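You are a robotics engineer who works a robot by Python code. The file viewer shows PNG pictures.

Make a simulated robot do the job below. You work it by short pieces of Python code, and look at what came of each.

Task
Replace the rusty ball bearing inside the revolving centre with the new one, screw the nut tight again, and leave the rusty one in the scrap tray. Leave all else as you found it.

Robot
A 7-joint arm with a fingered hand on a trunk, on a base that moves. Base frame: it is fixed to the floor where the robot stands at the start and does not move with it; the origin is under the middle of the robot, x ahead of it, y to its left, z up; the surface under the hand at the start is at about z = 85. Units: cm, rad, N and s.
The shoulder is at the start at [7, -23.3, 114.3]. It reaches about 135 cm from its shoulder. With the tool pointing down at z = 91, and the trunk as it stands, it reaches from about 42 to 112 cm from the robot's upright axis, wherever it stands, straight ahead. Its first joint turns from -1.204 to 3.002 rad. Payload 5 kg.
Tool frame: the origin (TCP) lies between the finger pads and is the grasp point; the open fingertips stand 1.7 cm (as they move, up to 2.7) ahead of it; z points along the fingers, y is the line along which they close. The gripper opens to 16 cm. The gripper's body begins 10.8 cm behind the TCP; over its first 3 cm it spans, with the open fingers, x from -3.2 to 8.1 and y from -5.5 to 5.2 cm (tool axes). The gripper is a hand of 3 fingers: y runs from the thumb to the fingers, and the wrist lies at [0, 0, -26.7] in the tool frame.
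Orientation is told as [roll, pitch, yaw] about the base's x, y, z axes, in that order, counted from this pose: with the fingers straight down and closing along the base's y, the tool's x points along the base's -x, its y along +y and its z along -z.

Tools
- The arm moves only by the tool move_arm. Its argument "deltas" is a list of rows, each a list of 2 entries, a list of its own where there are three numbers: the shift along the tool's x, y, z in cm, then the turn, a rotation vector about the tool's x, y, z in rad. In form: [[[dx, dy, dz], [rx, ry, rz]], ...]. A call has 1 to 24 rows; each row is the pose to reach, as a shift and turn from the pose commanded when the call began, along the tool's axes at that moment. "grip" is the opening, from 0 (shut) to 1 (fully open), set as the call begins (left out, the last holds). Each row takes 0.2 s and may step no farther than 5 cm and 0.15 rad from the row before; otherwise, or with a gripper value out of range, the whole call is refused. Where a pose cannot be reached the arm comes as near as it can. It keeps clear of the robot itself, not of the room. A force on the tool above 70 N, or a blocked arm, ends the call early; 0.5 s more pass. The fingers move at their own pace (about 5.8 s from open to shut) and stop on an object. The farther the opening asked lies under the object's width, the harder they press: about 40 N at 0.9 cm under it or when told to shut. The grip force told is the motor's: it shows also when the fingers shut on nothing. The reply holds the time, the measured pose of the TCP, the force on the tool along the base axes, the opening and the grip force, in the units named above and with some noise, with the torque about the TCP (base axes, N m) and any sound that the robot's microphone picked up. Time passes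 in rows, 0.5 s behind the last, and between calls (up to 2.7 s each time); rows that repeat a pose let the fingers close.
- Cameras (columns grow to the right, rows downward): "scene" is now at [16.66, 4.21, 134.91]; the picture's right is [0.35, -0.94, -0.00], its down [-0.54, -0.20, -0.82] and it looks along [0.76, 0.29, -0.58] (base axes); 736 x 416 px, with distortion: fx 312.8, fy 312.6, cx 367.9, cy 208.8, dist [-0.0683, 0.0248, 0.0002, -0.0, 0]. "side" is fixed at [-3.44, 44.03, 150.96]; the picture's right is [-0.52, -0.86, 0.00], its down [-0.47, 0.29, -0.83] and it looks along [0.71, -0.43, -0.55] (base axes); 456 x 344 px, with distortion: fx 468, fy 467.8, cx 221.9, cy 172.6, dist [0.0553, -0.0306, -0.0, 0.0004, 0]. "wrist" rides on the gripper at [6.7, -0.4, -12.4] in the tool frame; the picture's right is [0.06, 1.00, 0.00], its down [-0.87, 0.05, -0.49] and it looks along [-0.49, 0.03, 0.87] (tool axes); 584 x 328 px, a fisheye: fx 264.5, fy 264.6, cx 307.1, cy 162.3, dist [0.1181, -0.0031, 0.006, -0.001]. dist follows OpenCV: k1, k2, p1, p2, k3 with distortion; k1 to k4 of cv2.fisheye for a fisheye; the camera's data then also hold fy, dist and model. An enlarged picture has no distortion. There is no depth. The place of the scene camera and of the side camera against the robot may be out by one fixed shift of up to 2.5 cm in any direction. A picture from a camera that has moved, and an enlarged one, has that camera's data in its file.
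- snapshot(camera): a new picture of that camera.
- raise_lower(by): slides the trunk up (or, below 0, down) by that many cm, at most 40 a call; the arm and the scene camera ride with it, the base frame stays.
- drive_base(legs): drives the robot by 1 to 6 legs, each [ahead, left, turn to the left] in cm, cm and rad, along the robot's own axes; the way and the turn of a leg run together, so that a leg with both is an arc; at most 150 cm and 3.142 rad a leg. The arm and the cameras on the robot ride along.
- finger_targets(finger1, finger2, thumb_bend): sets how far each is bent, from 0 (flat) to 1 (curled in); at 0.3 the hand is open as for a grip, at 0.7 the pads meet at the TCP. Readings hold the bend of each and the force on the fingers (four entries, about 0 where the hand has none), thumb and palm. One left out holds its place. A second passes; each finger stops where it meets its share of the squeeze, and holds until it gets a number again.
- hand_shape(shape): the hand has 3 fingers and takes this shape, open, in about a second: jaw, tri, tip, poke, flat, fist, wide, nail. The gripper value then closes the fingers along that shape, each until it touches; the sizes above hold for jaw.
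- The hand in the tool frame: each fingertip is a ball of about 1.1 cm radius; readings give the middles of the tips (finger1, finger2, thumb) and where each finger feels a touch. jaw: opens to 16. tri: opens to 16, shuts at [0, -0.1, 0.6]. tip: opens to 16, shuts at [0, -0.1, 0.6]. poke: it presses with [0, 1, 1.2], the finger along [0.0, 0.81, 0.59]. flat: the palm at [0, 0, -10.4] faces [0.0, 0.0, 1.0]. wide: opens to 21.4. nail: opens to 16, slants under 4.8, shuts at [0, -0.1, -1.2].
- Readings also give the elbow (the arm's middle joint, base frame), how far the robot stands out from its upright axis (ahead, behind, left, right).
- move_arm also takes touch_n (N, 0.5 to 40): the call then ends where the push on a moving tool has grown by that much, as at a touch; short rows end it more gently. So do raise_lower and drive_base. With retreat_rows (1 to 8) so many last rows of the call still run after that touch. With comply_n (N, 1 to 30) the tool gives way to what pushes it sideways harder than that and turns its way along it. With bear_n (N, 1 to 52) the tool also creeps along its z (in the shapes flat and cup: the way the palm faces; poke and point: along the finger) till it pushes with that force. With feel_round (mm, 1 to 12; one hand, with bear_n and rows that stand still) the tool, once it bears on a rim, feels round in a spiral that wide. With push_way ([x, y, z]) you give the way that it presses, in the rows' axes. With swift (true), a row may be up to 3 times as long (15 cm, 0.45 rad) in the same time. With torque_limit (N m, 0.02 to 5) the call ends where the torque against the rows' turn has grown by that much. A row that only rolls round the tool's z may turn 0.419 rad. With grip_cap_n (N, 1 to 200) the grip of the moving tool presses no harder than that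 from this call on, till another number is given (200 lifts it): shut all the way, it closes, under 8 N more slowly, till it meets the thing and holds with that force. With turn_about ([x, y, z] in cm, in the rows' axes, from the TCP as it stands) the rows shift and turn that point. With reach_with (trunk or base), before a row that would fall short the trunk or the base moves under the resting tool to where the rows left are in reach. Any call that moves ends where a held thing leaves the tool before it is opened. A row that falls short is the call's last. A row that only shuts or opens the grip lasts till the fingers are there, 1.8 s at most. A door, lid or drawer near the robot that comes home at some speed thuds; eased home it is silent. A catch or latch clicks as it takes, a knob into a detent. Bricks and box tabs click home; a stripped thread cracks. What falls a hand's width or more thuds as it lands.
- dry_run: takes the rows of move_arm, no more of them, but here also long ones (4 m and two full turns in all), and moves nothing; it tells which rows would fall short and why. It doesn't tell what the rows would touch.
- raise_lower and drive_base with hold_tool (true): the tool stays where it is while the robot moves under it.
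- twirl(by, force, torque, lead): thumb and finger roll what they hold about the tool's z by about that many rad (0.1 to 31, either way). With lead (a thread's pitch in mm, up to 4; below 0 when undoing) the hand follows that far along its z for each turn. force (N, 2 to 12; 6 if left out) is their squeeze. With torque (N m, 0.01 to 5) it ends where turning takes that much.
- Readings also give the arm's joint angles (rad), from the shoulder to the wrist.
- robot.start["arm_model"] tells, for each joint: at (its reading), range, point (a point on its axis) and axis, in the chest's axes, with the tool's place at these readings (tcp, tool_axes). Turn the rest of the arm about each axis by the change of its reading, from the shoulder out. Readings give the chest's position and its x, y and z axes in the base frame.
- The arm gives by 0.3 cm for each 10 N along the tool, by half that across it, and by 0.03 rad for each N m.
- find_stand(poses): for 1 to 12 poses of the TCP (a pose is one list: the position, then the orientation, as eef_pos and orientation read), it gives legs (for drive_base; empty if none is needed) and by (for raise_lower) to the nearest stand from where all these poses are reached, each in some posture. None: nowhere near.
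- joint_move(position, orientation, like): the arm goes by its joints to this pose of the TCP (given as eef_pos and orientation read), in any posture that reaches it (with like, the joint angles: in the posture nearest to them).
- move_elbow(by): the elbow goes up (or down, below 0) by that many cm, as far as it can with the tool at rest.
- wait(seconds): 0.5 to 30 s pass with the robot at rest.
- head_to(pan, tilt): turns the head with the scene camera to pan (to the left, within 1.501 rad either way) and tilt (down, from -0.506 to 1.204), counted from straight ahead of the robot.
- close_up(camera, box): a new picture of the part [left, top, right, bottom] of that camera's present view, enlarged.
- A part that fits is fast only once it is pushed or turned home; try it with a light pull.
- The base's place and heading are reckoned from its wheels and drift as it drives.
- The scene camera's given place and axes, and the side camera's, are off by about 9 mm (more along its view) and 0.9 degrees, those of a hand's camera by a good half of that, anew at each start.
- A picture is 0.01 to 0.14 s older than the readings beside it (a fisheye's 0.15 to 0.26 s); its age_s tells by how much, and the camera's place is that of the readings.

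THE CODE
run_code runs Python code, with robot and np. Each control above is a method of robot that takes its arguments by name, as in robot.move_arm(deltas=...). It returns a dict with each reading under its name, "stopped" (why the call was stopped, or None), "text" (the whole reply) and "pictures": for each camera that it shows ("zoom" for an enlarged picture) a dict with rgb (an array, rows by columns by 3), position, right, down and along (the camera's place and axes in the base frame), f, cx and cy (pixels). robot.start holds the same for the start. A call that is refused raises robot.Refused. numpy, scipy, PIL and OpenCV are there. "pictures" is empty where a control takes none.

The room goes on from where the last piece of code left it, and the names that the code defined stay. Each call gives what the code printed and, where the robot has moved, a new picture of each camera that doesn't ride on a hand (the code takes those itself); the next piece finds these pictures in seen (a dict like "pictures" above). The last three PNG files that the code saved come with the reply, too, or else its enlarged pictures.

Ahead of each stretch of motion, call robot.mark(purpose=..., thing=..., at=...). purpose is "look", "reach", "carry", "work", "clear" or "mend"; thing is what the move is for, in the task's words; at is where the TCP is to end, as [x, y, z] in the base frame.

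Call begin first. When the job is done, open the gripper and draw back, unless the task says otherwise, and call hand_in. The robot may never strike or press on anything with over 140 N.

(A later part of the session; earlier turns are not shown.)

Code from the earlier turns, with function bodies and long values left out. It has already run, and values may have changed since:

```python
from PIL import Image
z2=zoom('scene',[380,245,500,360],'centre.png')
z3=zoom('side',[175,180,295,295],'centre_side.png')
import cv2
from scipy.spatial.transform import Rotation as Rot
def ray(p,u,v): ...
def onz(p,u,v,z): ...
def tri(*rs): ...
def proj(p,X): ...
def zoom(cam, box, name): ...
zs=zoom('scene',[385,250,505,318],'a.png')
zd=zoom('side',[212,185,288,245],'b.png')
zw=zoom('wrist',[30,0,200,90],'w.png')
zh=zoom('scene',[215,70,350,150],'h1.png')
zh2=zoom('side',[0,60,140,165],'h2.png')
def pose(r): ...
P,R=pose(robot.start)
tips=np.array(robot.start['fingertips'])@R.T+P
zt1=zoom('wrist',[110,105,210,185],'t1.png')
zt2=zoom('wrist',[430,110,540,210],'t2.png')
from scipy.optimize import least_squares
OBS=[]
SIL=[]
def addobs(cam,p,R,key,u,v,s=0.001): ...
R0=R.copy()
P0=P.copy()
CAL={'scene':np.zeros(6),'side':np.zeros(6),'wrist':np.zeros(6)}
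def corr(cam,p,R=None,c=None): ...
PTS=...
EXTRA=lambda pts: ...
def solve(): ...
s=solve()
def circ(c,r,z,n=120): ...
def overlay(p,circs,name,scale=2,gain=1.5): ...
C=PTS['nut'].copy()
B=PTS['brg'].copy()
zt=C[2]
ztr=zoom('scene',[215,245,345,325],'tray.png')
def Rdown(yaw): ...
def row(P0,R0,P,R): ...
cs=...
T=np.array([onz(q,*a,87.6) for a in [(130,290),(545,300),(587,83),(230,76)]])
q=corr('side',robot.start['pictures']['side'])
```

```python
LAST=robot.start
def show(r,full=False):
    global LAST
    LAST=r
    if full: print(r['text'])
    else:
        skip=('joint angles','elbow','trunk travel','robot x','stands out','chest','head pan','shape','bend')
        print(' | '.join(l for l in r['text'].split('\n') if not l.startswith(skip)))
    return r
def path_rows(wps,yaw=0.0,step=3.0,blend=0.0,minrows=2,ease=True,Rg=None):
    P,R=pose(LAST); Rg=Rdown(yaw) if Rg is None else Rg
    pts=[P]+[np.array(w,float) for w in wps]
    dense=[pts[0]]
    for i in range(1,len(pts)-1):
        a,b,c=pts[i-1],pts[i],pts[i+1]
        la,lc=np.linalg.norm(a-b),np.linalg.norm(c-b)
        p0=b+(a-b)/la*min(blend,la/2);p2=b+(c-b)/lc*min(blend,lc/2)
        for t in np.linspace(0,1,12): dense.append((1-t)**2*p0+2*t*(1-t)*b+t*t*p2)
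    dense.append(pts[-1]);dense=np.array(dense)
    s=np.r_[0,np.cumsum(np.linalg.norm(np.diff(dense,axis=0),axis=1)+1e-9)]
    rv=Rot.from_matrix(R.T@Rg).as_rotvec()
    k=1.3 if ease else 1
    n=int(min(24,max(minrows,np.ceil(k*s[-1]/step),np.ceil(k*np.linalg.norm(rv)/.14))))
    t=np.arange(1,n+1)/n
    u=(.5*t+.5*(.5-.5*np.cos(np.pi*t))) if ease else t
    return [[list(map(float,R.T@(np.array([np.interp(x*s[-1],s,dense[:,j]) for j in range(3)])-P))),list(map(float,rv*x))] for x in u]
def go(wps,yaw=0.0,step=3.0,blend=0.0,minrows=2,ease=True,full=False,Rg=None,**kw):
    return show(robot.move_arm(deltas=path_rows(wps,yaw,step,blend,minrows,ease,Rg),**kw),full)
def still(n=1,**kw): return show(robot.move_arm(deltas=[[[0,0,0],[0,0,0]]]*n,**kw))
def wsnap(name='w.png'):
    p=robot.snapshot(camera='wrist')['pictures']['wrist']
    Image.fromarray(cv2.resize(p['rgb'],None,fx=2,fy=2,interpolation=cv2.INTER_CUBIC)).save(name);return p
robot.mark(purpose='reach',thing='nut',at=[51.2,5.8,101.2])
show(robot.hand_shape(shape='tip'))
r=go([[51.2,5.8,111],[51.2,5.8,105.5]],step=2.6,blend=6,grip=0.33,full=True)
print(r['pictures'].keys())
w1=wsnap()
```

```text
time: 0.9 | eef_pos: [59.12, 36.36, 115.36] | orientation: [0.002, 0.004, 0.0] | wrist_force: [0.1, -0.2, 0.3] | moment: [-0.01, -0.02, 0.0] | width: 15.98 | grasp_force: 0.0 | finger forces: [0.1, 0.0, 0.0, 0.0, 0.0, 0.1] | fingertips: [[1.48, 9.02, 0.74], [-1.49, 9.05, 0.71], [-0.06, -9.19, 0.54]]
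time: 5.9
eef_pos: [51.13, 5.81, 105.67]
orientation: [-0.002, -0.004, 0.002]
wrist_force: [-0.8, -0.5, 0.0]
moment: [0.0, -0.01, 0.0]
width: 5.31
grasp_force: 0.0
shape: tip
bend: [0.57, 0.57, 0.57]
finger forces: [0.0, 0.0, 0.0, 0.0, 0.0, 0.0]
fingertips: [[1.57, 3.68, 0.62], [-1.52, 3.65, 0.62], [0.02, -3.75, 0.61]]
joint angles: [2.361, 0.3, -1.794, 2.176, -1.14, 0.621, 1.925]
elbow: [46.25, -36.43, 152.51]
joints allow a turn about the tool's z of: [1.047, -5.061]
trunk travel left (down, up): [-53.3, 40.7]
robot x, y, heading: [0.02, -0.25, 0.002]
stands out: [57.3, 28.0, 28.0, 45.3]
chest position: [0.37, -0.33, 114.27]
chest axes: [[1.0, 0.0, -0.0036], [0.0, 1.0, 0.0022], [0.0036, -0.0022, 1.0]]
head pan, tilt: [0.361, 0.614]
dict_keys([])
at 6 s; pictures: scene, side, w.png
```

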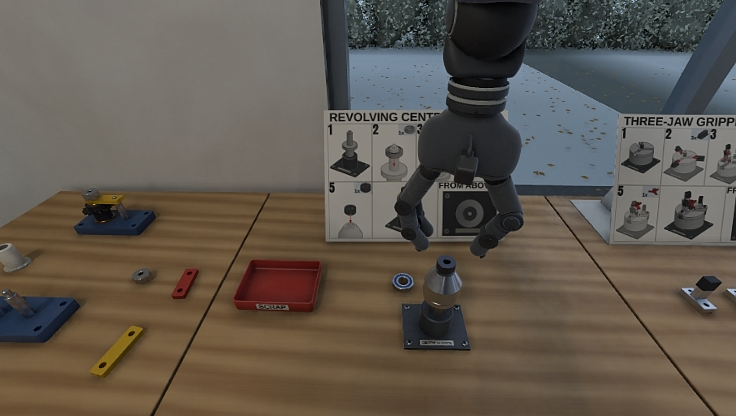

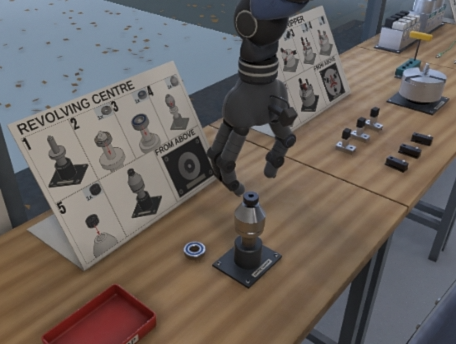

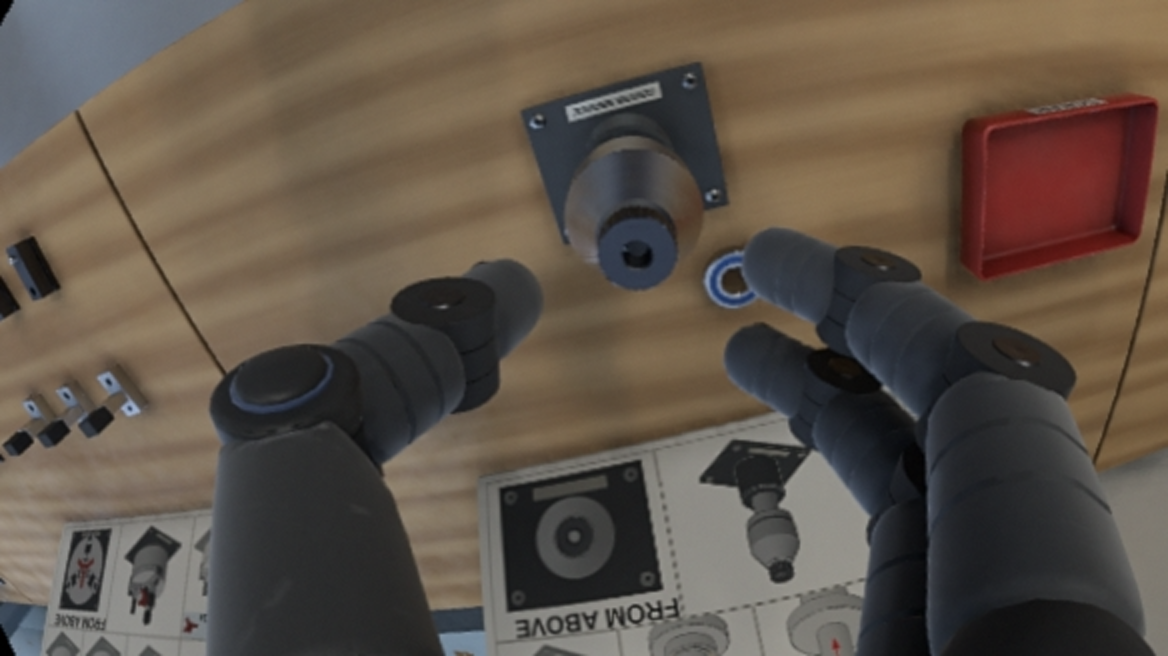

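```python
P1,R1=pose(LAST); tips1=np.array(LAST['fingertips'])@R1.T+P1
za=zoom('wrist',[250,20,390,160],'a.png')
zb=zoom('wrist',[225,100,425,200],'b0.png')
zc=zoom('scene',[385,215,525,295],'c0.png')
def sph(p,X,r,n=40):
    d=X-p['position'];d/=np.linalg.norm(d);a=np.cross(d,[0.3,1,0]);a/=np.linalg.norm(a);b=np.cross(d,a)
    t=np.linspace(0,2*np.pi,n,endpoint=False);return X+r*(np.outer(np.cos(t),a)+np.outer(np.sin(t),b))
q=corr('wrist',zb,R1);overlay(q,[sph(q,t,r_) for t,r_ in zip(tips1,(1.03,1.03,1.15))]+cs[:2],'b.png')
q=corr('scene',zc);overlay(q,[sph(q,t,r_) for t,r_ in zip(tips1,(1.03,1.03,1.15))]+cs[:2],'c.png')
q=corr('wrist',za,R1);overlay(q,cs[:2]+cs[-3:-1]+[np.array([PTS[k] for k in PTS])],'a.png');print({k:proj(q,PTS[k]) for k in PTS})
```

```text
{'nut': array([[277.314, 458.373]]), 'brg': array([[472.016, 508.179]]), 's1': array([[430.005, 343.3  ]]), 's2': array([[387.748, 101.78 ]]), 's3': array([[ 85.19 , 191.872]]), 's4': array([[154.964, 414.308]])}
at 6 s; pictures: b.png, c.png, a.png
```

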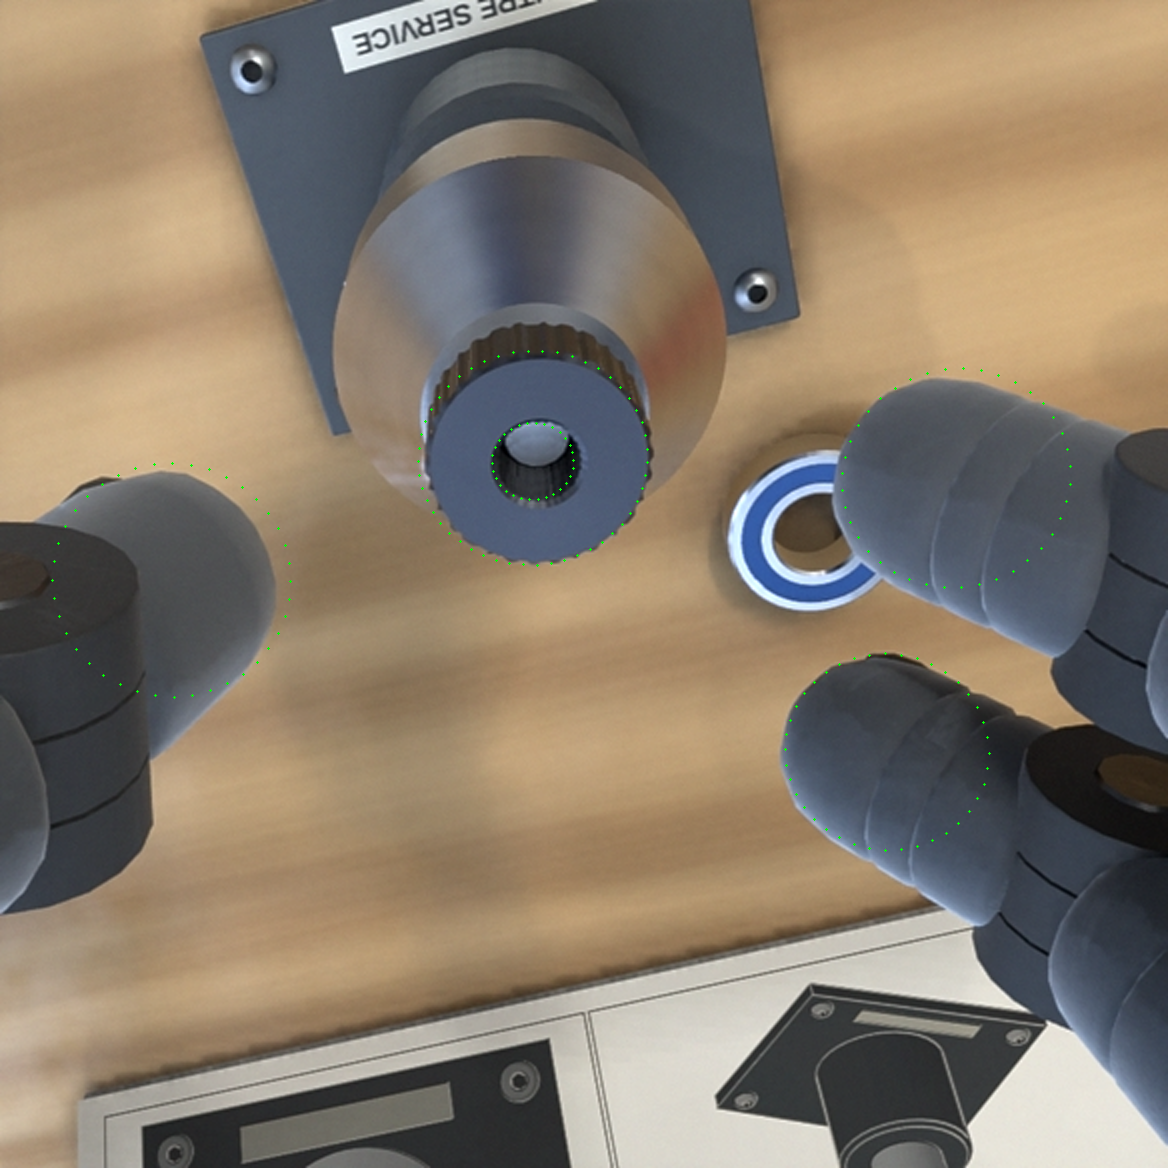

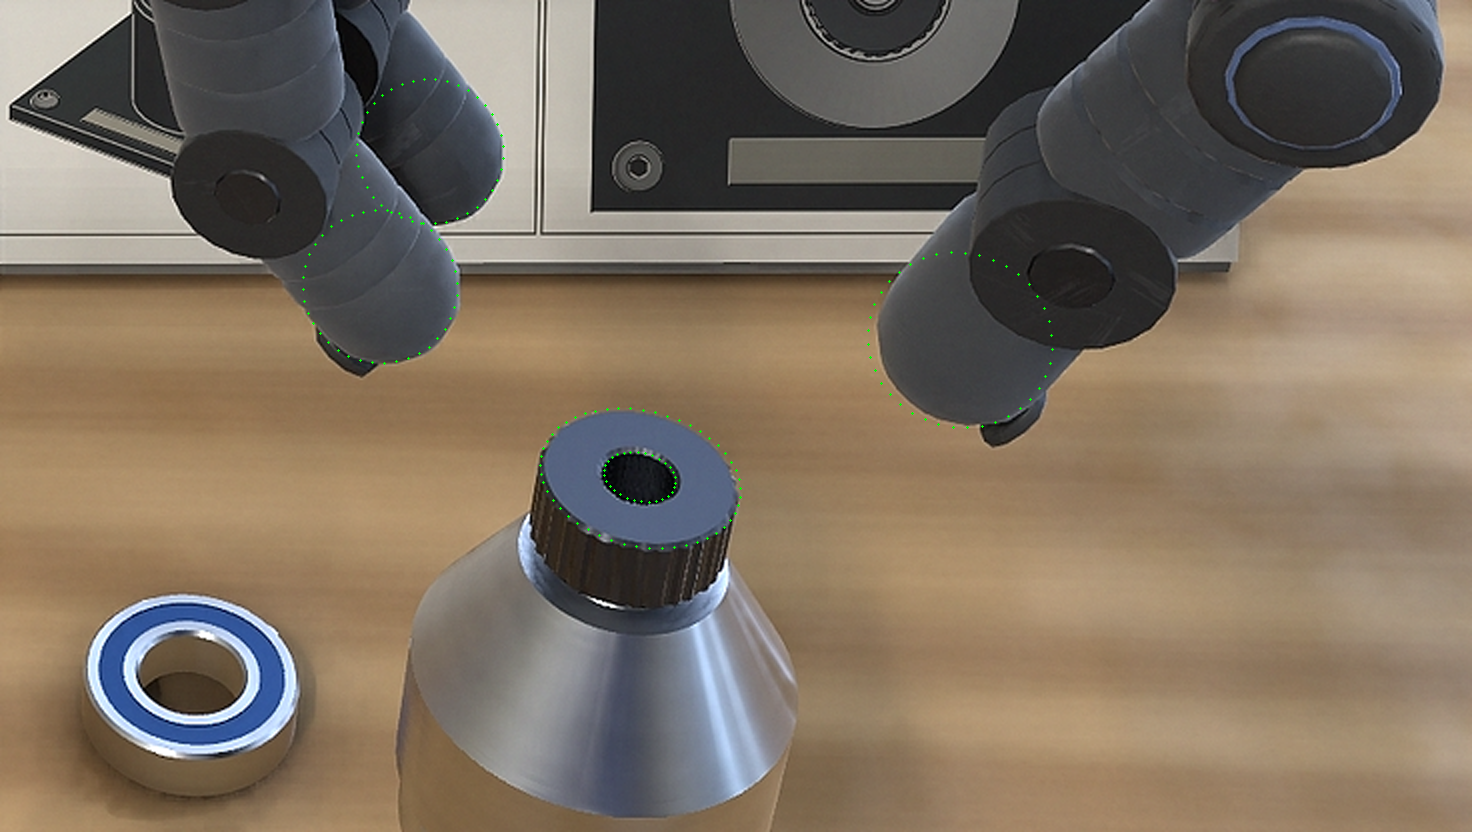

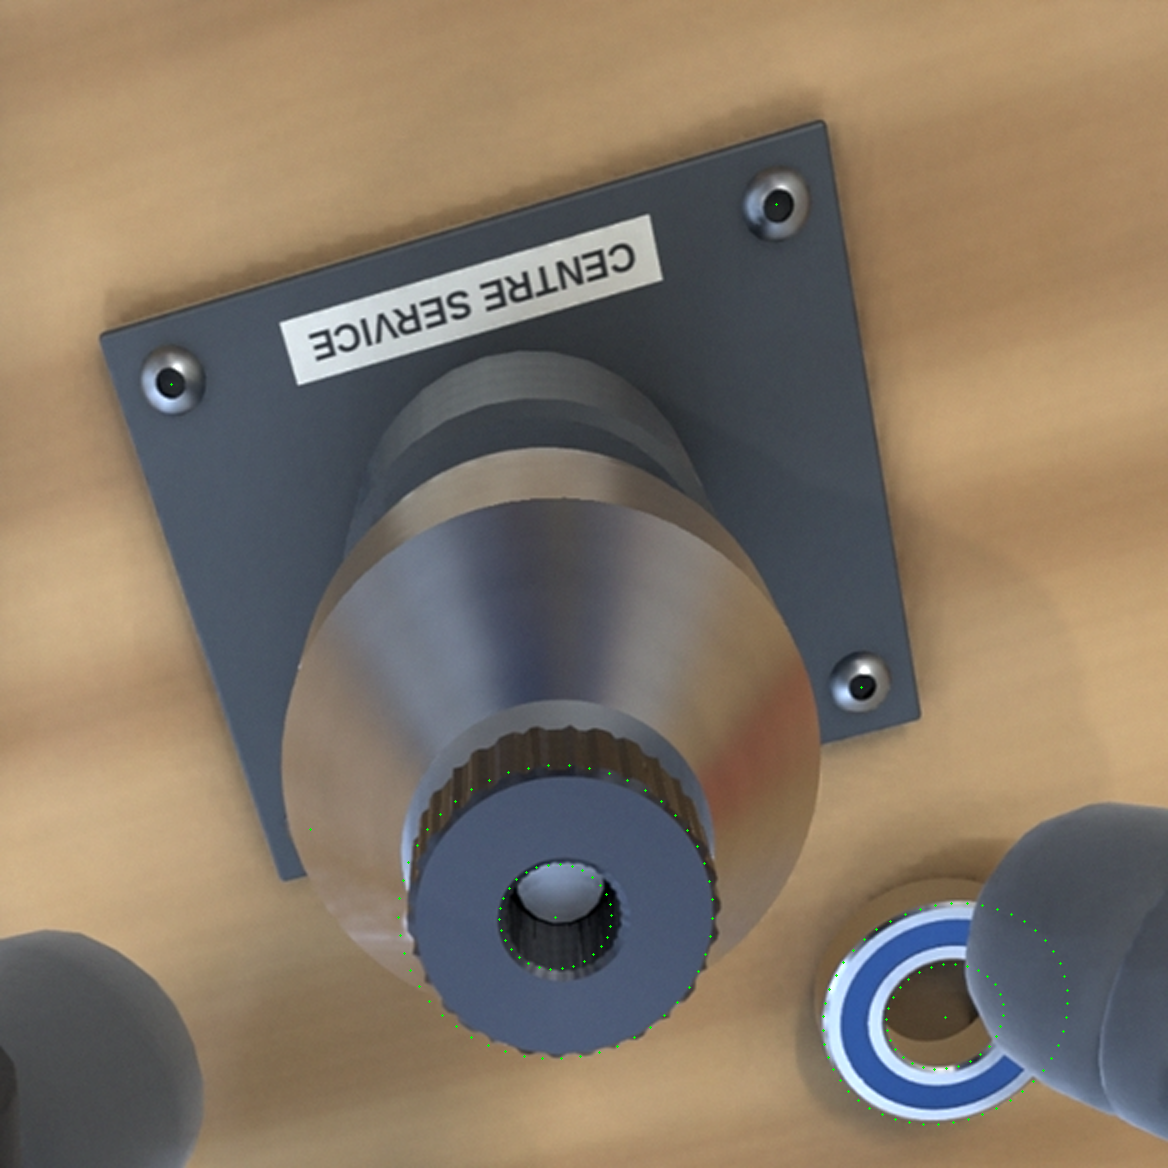

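```python
h=lambda u,v:((u+.5)/2-.5,(v+.5)/2-.5)
for n,a in [('nut',(561,918)),('s1',(862,687)),('s2',(778,205)),('s3',(171,382)),('brg',(942,1015))]: addobs('wrist',za,R1,n,*h(*a),0.0015)
addobs('scene',zc,None,'nut',*h(640,476),.001);addobs('scene',zc,None,'brg',*h(192,673),.001)
for t,a in zip(tips1,[(381,287),(429,151),(964,341)]): addobs('scene',zc,None,t,*h(*a),0.0015)
s=solve()
C=PTS['nut'].copy();B=PTS['brg'].copy();zt=C[2]
robot.mark(purpose='reach',thing='nut',at=[float(C[0]),float(C[1]),float(zt+.05)])
r=go([[C[0],C[1],zt+.05]],yaw=-0.93,step=1.0,grip=0.23,full=True)
P2,R2=pose(LAST)
zb=zoom('wrist',[245,100,405,200],'b.png')
zc=zoom('scene',[395,230,505,292],'c.png')
zd2=zoom('side',[212,170,288,230],'d.png')
```

```text
cost 12.637137279836182 153 rad [1.029 1.149]
scene [ 0.039  0.864 -1.044  0.005  0.    -0.   ]
side [-0.08   0.925 -0.361 -0.005  0.007  0.005]
wrist [ 0.03  -0.807  0.022  0.002 -0.002  0.   ]
nut [ 51.205   5.769 101.214] [0.065 0.04  0.085]
brg [58.659 13.559 86.23 ] [0.096 0.066 0.108]
s1 [53.121 11.276 85.955] [0.09  0.061 0.111]
s2 [46.283  8.968 85.955] [0.084 0.061 0.113]
s3 [49.245  0.272 85.956] [0.084 0.063 0.116]
s4 [56.08   2.528 85.964] [0.097 0.074 0.115]
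time: 8.1
eef_pos: [51.3, 5.86, 101.13]
orientation: [0.0, 0.006, -0.928]
wrist_force: [-0.7, 0.0, 0.3]
moment: [-0.01, 0.0, 0.02]
width: 3.79
grasp_force: 0.1
shape: tip
bend: [0.61, 0.61, 0.6]
finger forces: [0.1, 0.1, 0.0, 0.0, 0.0, 0.0]
fingertips: [[1.48, 2.89, 0.58], [-1.54, 2.99, 0.62], [0.01, -3.05, 0.35]]
joint angles: [2.255, 0.302, -1.77, 2.201, -1.175, 0.529, 2.869]
elbow: [49.74, -36.63, 148.19]
joints allow a turn about the tool's z of: [0.175, -5.934]
trunk travel left (down, up): [-53.3, 40.7]
robot x, y, heading: [0.02, -0.25, 0.002]
stands out: [59.7, 28.0, 28.0, 45.4]
chest position: [0.41, -0.34, 114.32]
chest axes: [[1.0, 0.0, -0.0039], [0.0, 1.0, 0.0023], [0.0039, -0.0023, 1.0]]
head pan, tilt: [0.361, 0.614]
at 8 s; pictures: scene, side, b.png, c.png, d.png
```

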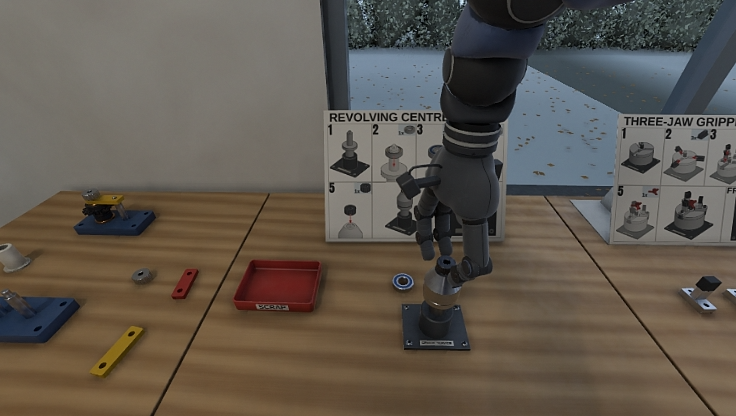

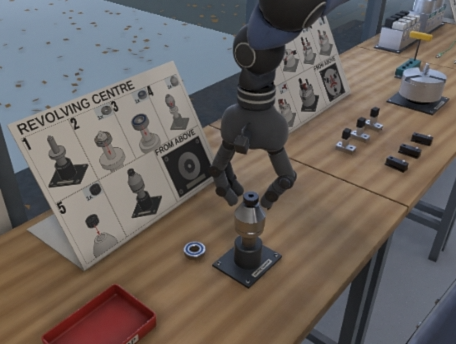

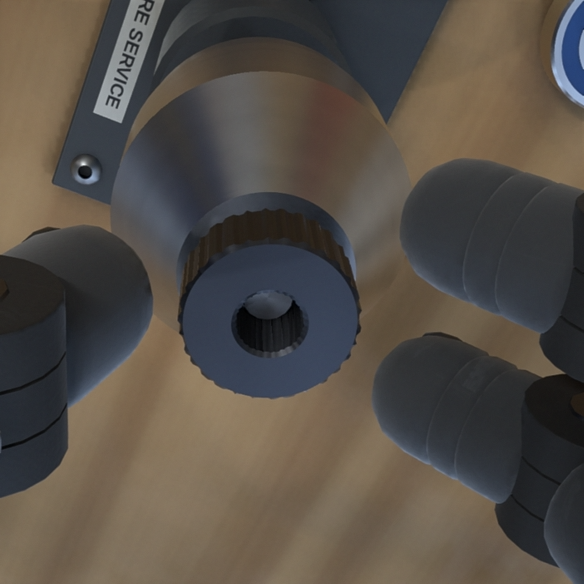

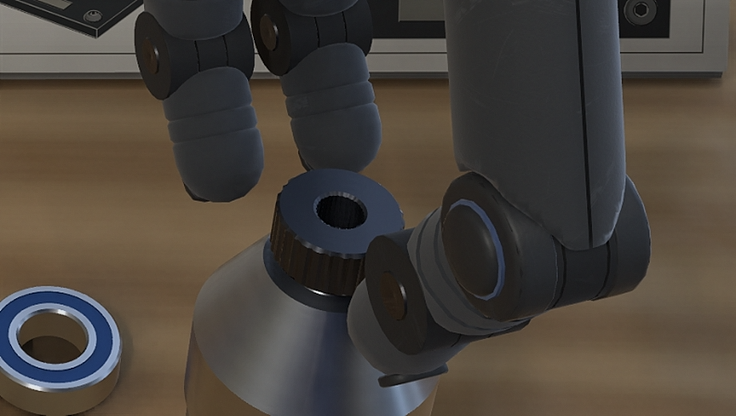

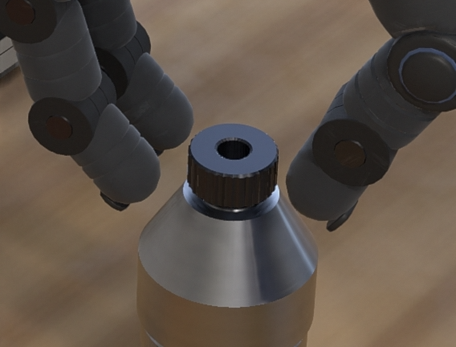

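```python
CMD=[np.array([51.275,5.78,101.1]),Rdown(-0.93)]
def mv(poses,full=False,**kw):
    global CMD
    r=robot.move_arm(deltas=[row(CMD[0],CMD[1],p,R) for p,R in poses],**kw)
    show(r,full)
    if r['stopped'] or any(k in kw for k in('bear_n','comply_n')): CMD=list(pose(r))
    else: CMD=[np.array(poses[-1][0],float),poses[-1][1]]
    return r
def tipsw(r=None):
    r=r or LAST;P,R=pose(r);return np.array(r['fingertips'])@R.T+P
g=[51.18,5.72,101.17]
r=mv([(g,Rdown(-0.93))]*5,grip=0.0,full=True)
print(tipsw())
zb=zoom('wrist',[265,105,385,190],'b.png')
zd2=zoom('side',[212,170,288,230],'d.png')
```

```text
time: 9.6
eef_pos: [51.07, 5.56, 101.14]
orientation: [-0.002, 0.006, -0.926]
wrist_force: [-2.6, -0.2, -0.1]
mean force: [-0.64, 0.03, -0.02]
moment: [0.04, -0.07, 0.02]
width: 1.75
grasp_force: 39.4
shape: tip
bend: [0.67, 0.67, 0.65]
finger forces: [19.6, 20.3, 0.0, 0.0, 37.5, 0.0]
fingertips: [[1.54, 1.7, 0.63], [-1.51, 1.71, 0.56], [0.05, -2.03, 0.42]]
touch: [[0.93, 1.23, 0.57], [-1.1, 1.14, 0.68], [0.02, -1.17, 0.41]]
joint angles: [2.255, 0.304, -1.768, 2.206, -1.175, 0.529, 2.871]
elbow: [49.89, -36.59, 148.6]
joints allow a turn about the tool's z of: [0.175, -5.934]
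trunk travel left (down, up): [-53.3, 40.7]
robot x, y, heading: [0.02, -0.25, 0.002]
stands out: [59.6, 28.0, 28.0, 45.5]
chest position: [0.38, -0.34, 114.32]
chest axes: [[1.0, 0.0, -0.0037], [0.0, 1.0, 0.0023], [0.0037, -0.0023, 1.0]]
head pan, tilt: [0.361, 0.614]
[[ 51.5     7.815 100.516]
 [ 53.341   5.383 100.568]
 [ 49.415   4.381 100.724]]
at 10 s; pictures: scene, side, b.png, d.png
```

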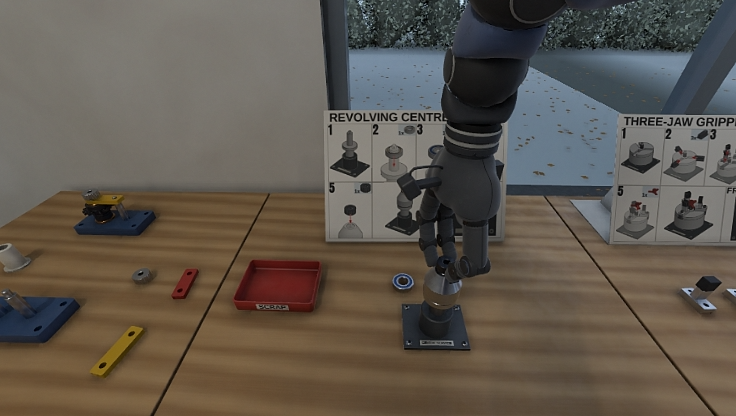

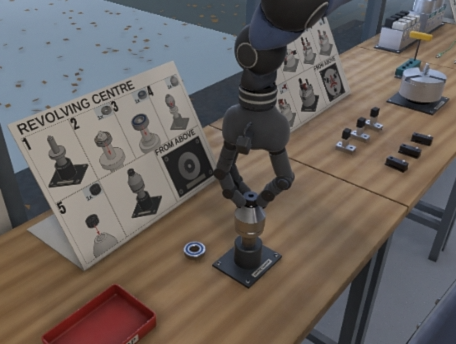

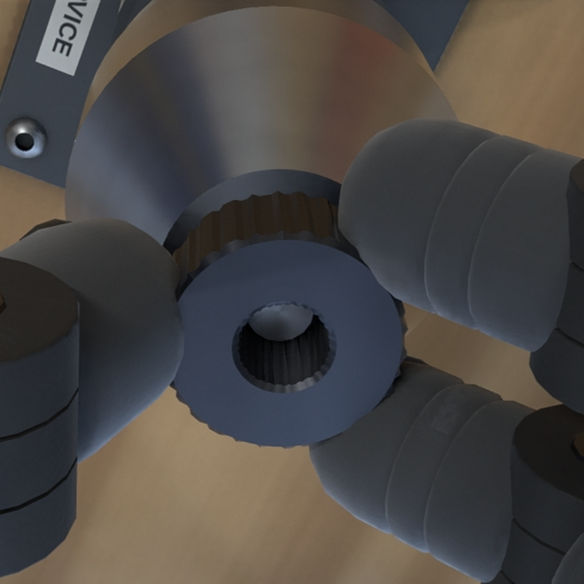

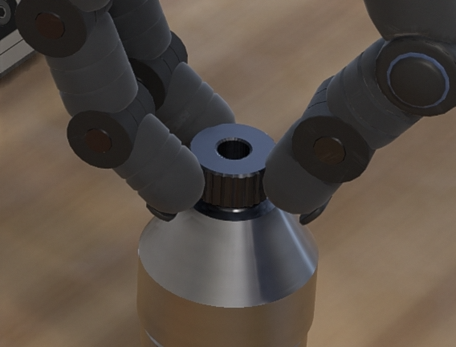

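```python
AX=np.array([51.24,5.72]);NOFF=np.array([0,0.17,0])
def at_axis(z,yaw,off=None,ax=None):
    off=NOFF if off is None else off; ax=AX if ax is None else ax
    R=Rdown(yaw);return (np.r_[ax,z]-R@off,R)
robot.mark(purpose='work',thing='nut',at=[51.2,5.7,101.3])
yaw=-0.93;peak=0
for d in (0.03,0.04,0.06,0.1,0.1):
    yaw+=d
    r=mv([at_axis(101.17,yaw)])
    m=-r['moment'][2]
    if m<peak*0.8 or m>1.2: break
    peak=max(peak,m)
print(yaw,peak)
zb=zoom('wrist',[265,105,385,190],'b.png')
```

```text
time: 10.2 | eef_pos: [51.06, 5.55, 101.15] | orientation: [0.001, 0.005, -0.903] | wrist_force: [-1.1, 2.2, 0.0] | moment: [0.11, -0.06, -0.03] | width: 1.73 | grasp_force: 40.0 | finger forces: [19.6, 21.8, 0.0, 0.1, 36.7, 0.0] | fingertips: [[1.54, 1.7, 0.63], [-1.51, 1.71, 0.56], [0.05, -2.03, 0.42]] | touch: [[0.94, 1.25, 0.61], [-1.12, 1.09, 0.57], [-0.08, -1.2, 0.44]] | joints allow a turn about the tool's z of: [0.175, -5.934]
time: 10.8 | eef_pos: [51.04, 5.55, 101.16] | orientation: [0.007, 0.001, -0.865] | wrist_force: [-3.0, 1.6, 0.6] | moment: [0.13, -0.08, -0.15] | width: 1.72 | grasp_force: 40.0 | finger forces: [20.0, 22.7, 0.1, 0.0, 37.3, 0.0] | fingertips: [[1.54, 1.7, 0.63], [-1.51, 1.71, 0.56], [0.05, -2.03, 0.42]] | touch: [[0.92, 1.2, 0.74], [-1.12, 1.08, 0.57], [-0.1, -1.14, 0.31]] | joints allow a turn about the tool's z of: [0.175, -5.934]
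time: 11.3 | eef_pos: [51.03, 5.51, 101.17] | orientation: [0.007, -0.001, -0.81] | wrist_force: [0.0, 4.1, 0.4] | moment: [0.17, -0.1, -0.33] | width: 1.72 | grasp_force: 40.2 | finger forces: [22.0, 26.1, 0.1, 0.0, 36.8, 0.0] | fingertips: [[1.54, 1.7, 0.63], [-1.51, 1.71, 0.56], [0.05, -2.03, 0.42]] | touch: [[0.9, 1.35, 0.9], [-1.07, 1.13, 0.63], [-0.14, -1.15, 0.39]] | joints allow a turn about the tool's z of: [0.175, -5.76]
time: 11.9 | eef_pos: [51.04, 5.49, 101.23] | orientation: [0.008, 0.002, -0.714] | wrist_force: [-3.3, 5.0, -0.6] | moment: [0.13, -0.15, -0.29] | width: 1.72 | grasp_force: 40.5 | finger forces: [21.3, 28.1, 0.0, 0.0, 37.5, 0.0] | fingertips: [[1.54, 1.7, 0.63], [-1.51, 1.71, 0.56], [0.05, -2.03, 0.42]] | touch: [[0.91, 1.22, 0.75], [-0.99, 1.21, 0.67], [-0.12, -1.08, 0.37]] | joints allow a turn about the tool's z of: [0.349, -5.76]
time: 12.6 | eef_pos: [51.05, 5.48, 101.24] | orientation: [0.009, 0.001, -0.61] | wrist_force: [0.5, 2.5, -0.3] | moment: [0.12, -0.16, -0.28] | width: 1.7 | grasp_force: 39.6 | finger forces: [21.0, 29.6, 0.1, 0.1, 36.2, 0.0] | fingertips: [[1.54, 1.7, 0.63], [-1.51, 1.71, 0.56], [0.05, -2.03, 0.42]] | touch: [[0.85, 1.22, 0.74], [-0.95, 1.16, 0.78], [-0.08, -1.08, 0.44]] | joints allow a turn about the tool's z of: [0.349, -5.585]
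-0.6000000000000001 0.33
at 13 s; pictures: scene, side, b.png
```

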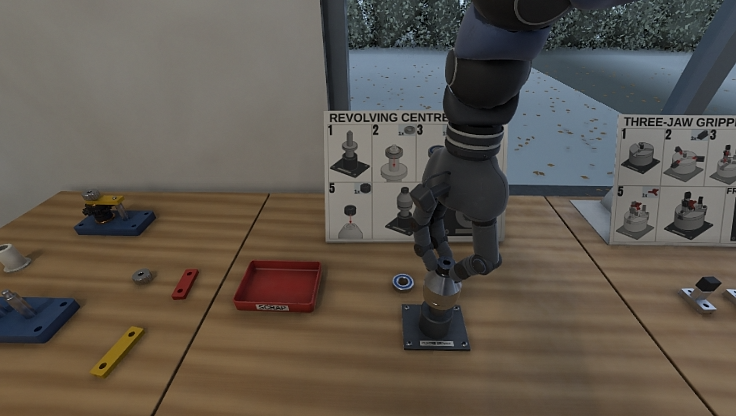

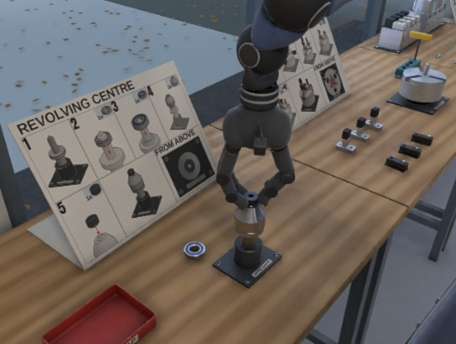

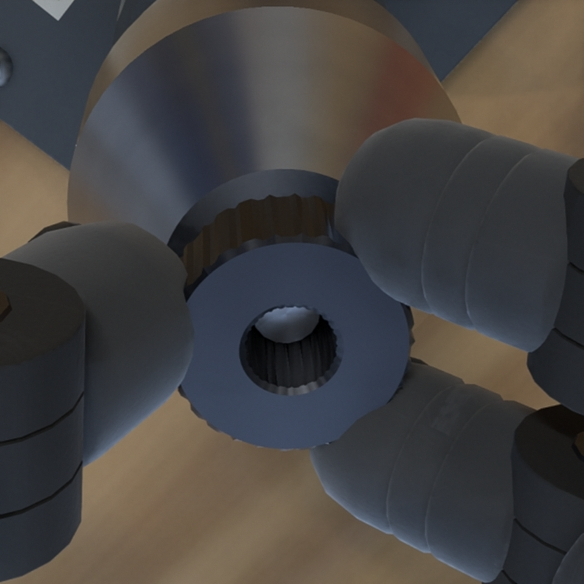

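```python
def turn(y0,y1,z0,z1,rate=0.3,**kw):
    n=int(max(1,np.ceil(abs(y1-y0)/rate)))
    # rows relative to the commanded pose; the roll may pass pi
    global CMD
    P0_,R0_=CMD
    rows=[]
    for t in np.arange(1,n+1)/n:
        p,R=at_axis(z0+(z1-z0)*t,y0+(y1-y0)*t)
        rows.append([list(map(float,R0_.T@(p-P0_))),[0,0,float(-(y1-y0)*t)]])
    r=show(robot.move_arm(deltas=rows,**kw))
    if r['stopped'] or 'bear_n' in kw: CMD=list(pose(r))
    else: CMD=[p,R0_@Rot.from_rotvec([0,0,-(y1-y0)]).as_matrix()]
    return r
AX=np.array([51.22,5.75]);NOFF=np.array([0,0.2,0])
r=turn(-0.6,1.2,101.17,101.23,rate=0.25,torque_limit=0.8)
zb=zoom('wrist',[265,105,385,190],'b.png')
zd2=zoom('side',[212,170,288,230],'d.png')
```

```text
time: 14.6 | eef_pos: [51.41, 5.57, 101.15] | orientation: [0.002, 0.001, 1.198] | wrist_force: [1.4, -1.1, -1.4] | moment: [0.0, 0.06, -0.06] | width: 1.69 | grasp_force: 40.2 | finger forces: [21.9, 24.7, 0.0, 0.0, 37.7, 0.0] | fingertips: [[1.52, 1.59, 0.58], [-1.51, 1.71, 0.56], [0.05, -2.03, 0.42]] | touch: [[0.88, 1.23, 0.58], [-1.03, 1.16, 0.6], [-0.14, -1.28, 0.41]] | joints allow a turn about the tool's z of: [2.269, -3.84]
at 15 s; pictures: scene, side, b.png, d.png
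```

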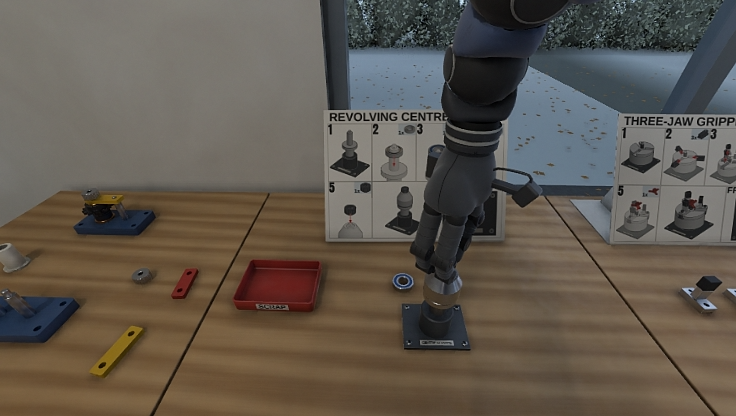

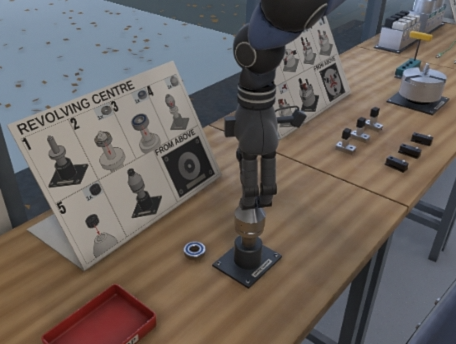

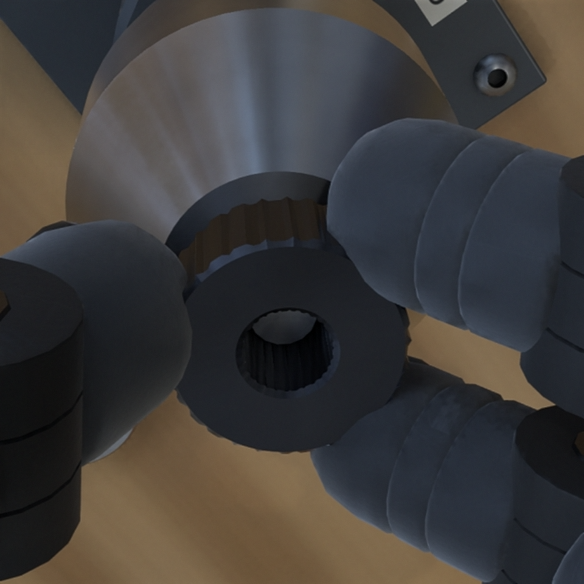

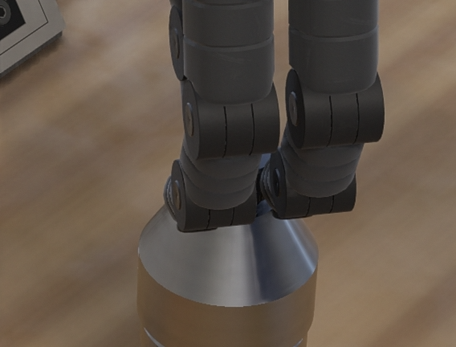

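```python
AX=np.array([51.23,5.71])
r=turn(1.2,4.85,101.23,101.38,rate=0.38,torque_limit=0.8)
zb=zoom('wrist',[265,105,385,190],'b.png')
zd2=zoom('side',[212,170,288,230],'d.png')
zc=zoom('scene',[395,230,505,292],'c.png')
```

```text
time: 17.1 | eef_pos: [51.06, 5.72, 101.28] | orientation: [0.006, 0.002, -1.432] | wrist_force: [0.5, 6.1, -0.3] | moment: [0.04, -0.06, -0.03] | width: 1.66 | grasp_force: 40.1 | finger forces: [24.6, 24.4, 0.0, 0.0, 37.1, 0.0] | fingertips: [[1.52, 1.59, 0.58], [-1.51, 1.71, 0.56], [0.05, -2.03, 0.42]] | touch: [[0.83, 1.12, 0.51], [-1.02, 1.08, 0.63], [-0.15, -1.22, 0.42]] | joints allow a turn about the tool's z of: [5.934, -0.175]
at 17 s; pictures: scene, side, b.png, d.png, c.png
```

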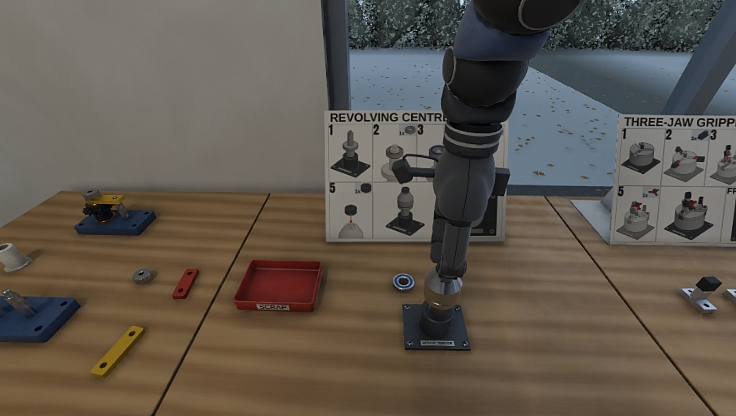

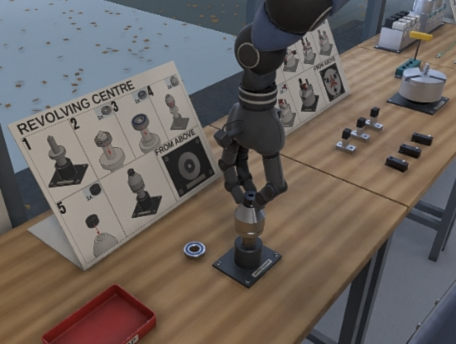

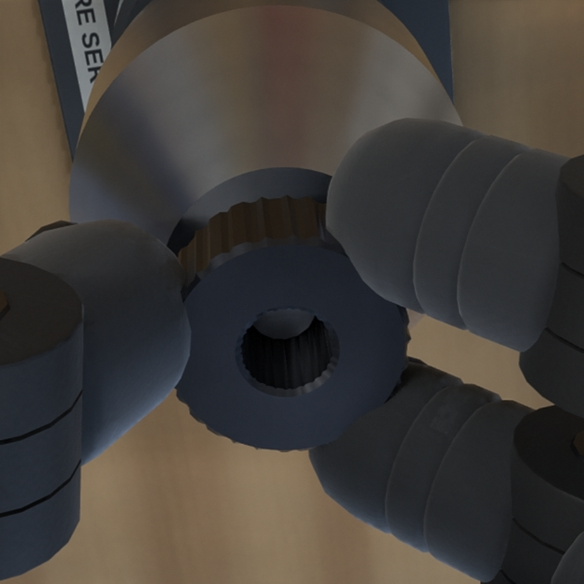

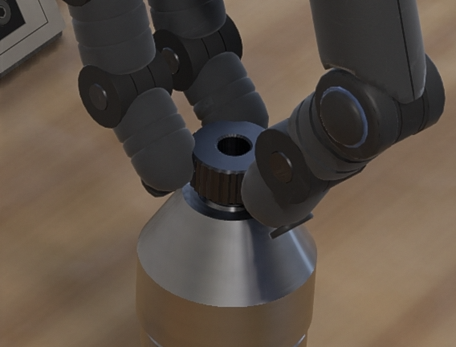

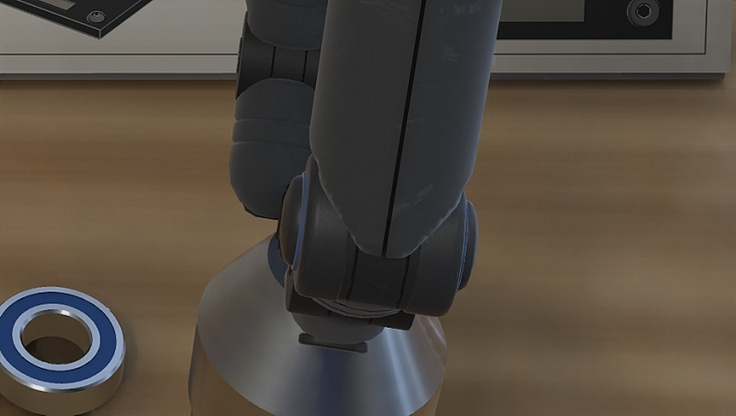

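```python
def turn(y0,y1,z0,z1,rate=0.3,pre=0,extra=0.0,**kw):
    global CMD
    n=int(max(1,np.ceil(abs(y1-y0)/rate)))
    P0_,R0_=CMD
    rows=[[[0,0,0],[0,0,0]]]*pre
    for t in np.arange(1,n+1)/n:
        p,R=at_axis(z0+(z1-z0)*t+extra*t**3,y0+(y1-y0)*t)
        rows.append([list(map(float,R0_.T@(p-P0_))),[0,0,float(-(y1-y0)*t)]])
    r=show(robot.move_arm(deltas=rows,**kw))
    if r['stopped'] or 'bear_n' in kw: CMD=list(pose(r))
    else: CMD=[p,R0_@Rot.from_rotvec([0,0,-(y1-y0)]).as_matrix()]
    return r
AX=np.array([51.23,5.74]);YA,YB=-0.93,4.85;LEAD=0.15*(YB-YA)/(2*np.pi)
nstroke=1
def undo_stroke():
    global nstroke
    z=101.2+LEAD*nstroke
    turn(YB,YA,CMD[0][2],z,rate=0.4,pre=1,grip=0.21)
    r=turn(YA,YB,z,z+LEAD,rate=0.4,pre=2,extra=0.25,grip=0.0,grip_cap_n=20)
    nstroke+=1
    return r
r=undo_stroke()
zb=zoom('wrist',[265,105,385,190],'b.png')
zd2=zoom('side',[212,170,288,230],'d.png')
```

```text
time: 22.5 | eef_pos: [51.14, 5.5, 101.46] | orientation: [0.003, 0.002, -0.935] | wrist_force: [-0.5, 0.2, 0.6] | moment: [-0.03, -0.01, 0.01] | width: 3.41 | grasp_force: 0.0 | finger forces: [0.0, 0.0, 0.0, 0.1, 0.0, 0.1] | fingertips: [[1.55, 2.81, 0.57], [-1.5, 2.79, 0.6], [0.03, -2.85, 0.47]] | joints allow a turn about the tool's z of: [0.175, -5.934]
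time: 27.4 | eef_pos: [50.88, 5.6, 101.52] | orientation: [-0.004, 0.002, -1.429] | wrist_force: [-2.4, 2.8, -6.5] | moment: [0.02, -0.04, -0.02] | width: 1.78 | grasp_force: 20.1 | finger forces: [9.8, 10.2, 0.1, 0.1, 18.3, 0.1] | fingertips: [[1.53, 1.96, 0.58], [-1.48, 1.76, 0.61], [-0.04, -1.97, 0.38]] | touch: [[0.85, 1.43, 0.38], [-1.09, 1.2, 0.54], [-0.09, -1.11, 0.47]] | joints allow a turn about the tool's z of: [5.934, -0.175]
at 27 s; pictures: scene, side, b.png, d.png
```

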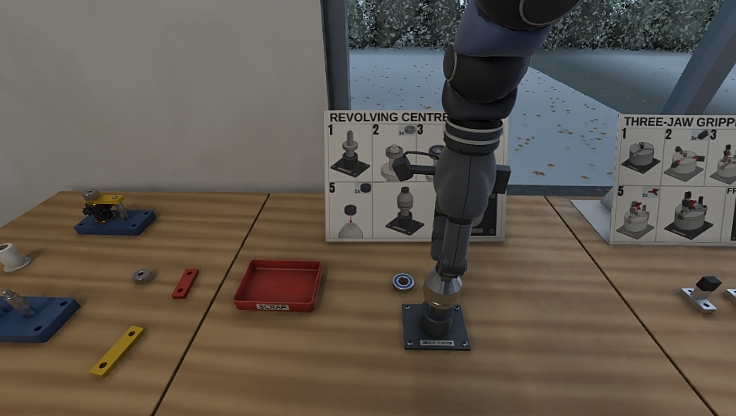

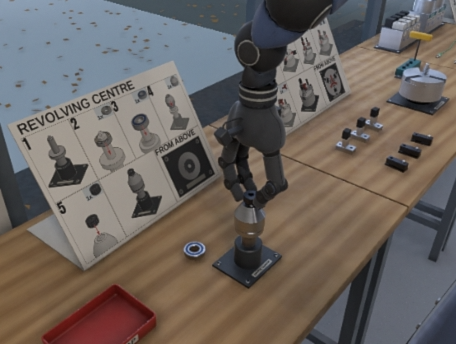

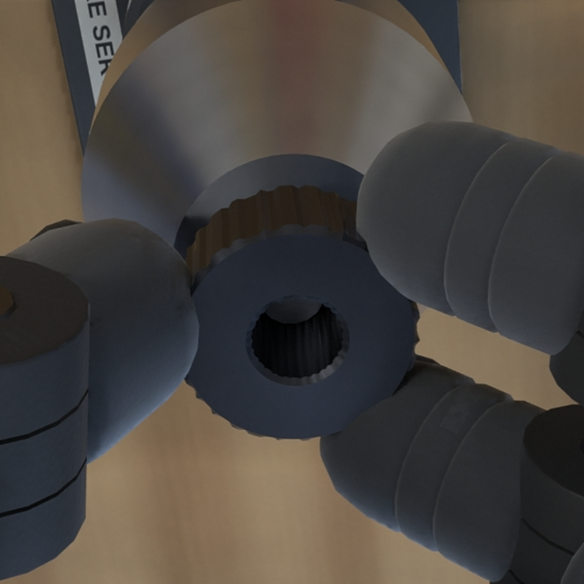

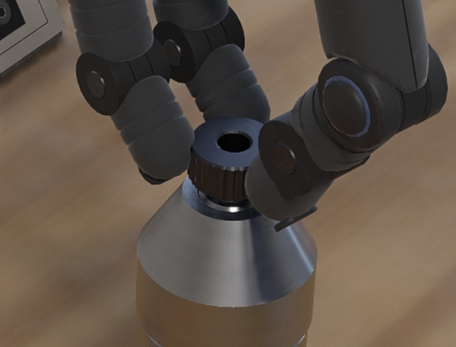

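```python
CMD[0]=CMD[0]+np.array([-0.04,-0.1,0])
for i in range(2):
    r=undo_stroke()
    if r['stopped'] or r['wrist_force'][2]>-3: break
print(nstroke)
zb=zoom('wrist',[265,105,385,190],'b.png')
zd2=zoom('side',[212,170,288,230],'d.png')
```

```text
time: 33.0 | eef_pos: [51.08, 5.69, 101.47] | orientation: [0.004, -0.001, -0.931] | wrist_force: [-0.1, 0.1, 0.3] | moment: [-0.01, -0.01, -0.01] | width: 3.47 | grasp_force: 0.0 | finger forces: [0.0, 0.0, 0.0, 0.0, 0.0, 0.0] | fingertips: [[1.51, 2.88, 0.63], [-1.53, 2.77, 0.63], [0.03, -2.88, 0.51]] | joints allow a turn about the tool's z of: [0.175, -5.934]
time: 38.3 | eef_pos: [50.95, 5.9, 101.74] | orientation: [0.001, 0.0, -1.425] | wrist_force: [0.5, 5.4, -7.1] | moment: [0.07, -0.05, -0.02] | width: 1.68 | grasp_force: 20.6 | finger forces: [9.8, 10.8, 0.0, 0.1, 17.1, 0.0] | fingertips: [[1.5, 1.65, 0.55], [-1.48, 1.79, 0.69], [-0.01, -2.12, 0.36]] | touch: [[0.89, 1.16, 0.56], [-1.08, 1.25, 0.55], [-0.12, -1.21, 0.37]] | joints allow a turn about the tool's z of: [5.934, -0.175]
time: 43.8 | eef_pos: [51.14, 5.6, 101.66] | orientation: [0.002, 0.0, -0.934] | wrist_force: [-0.7, 0.4, 0.1] | moment: [0.0, -0.01, -0.01] | width: 3.33 | grasp_force: 0.1 | finger forces: [0.1, 0.1, 0.0, 0.0, 0.0, 0.1] | fingertips: [[1.49, 2.81, 0.68], [-1.54, 2.81, 0.59], [-0.01, -2.87, 0.49]] | joints allow a turn about the tool's z of: [0.175, -5.934]
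time: 48.7 | eef_pos: [50.88, 5.67, 101.85] | orientation: [0.0, -0.001, -1.434] | wrist_force: [2.0, 0.3, -3.5] | moment: [0.04, -0.04, -0.04] | width: 1.55 | grasp_force: 20.0 | finger forces: [9.8, 12.3, 0.0, 0.1, 17.1, 0.0] | fingertips: [[1.52, 1.74, 0.65], [-1.6, 1.82, 0.57], [-0.02, -1.99, 0.46]] | touch: [[0.9, 1.32, 0.6], [-1.08, 1.22, 0.57], [-0.05, -1.0, 0.49]] | joints allow a turn about the tool's z of: [5.934, -0.175]
4
at 49 s; pictures: scene, side, b.png, d.png
```

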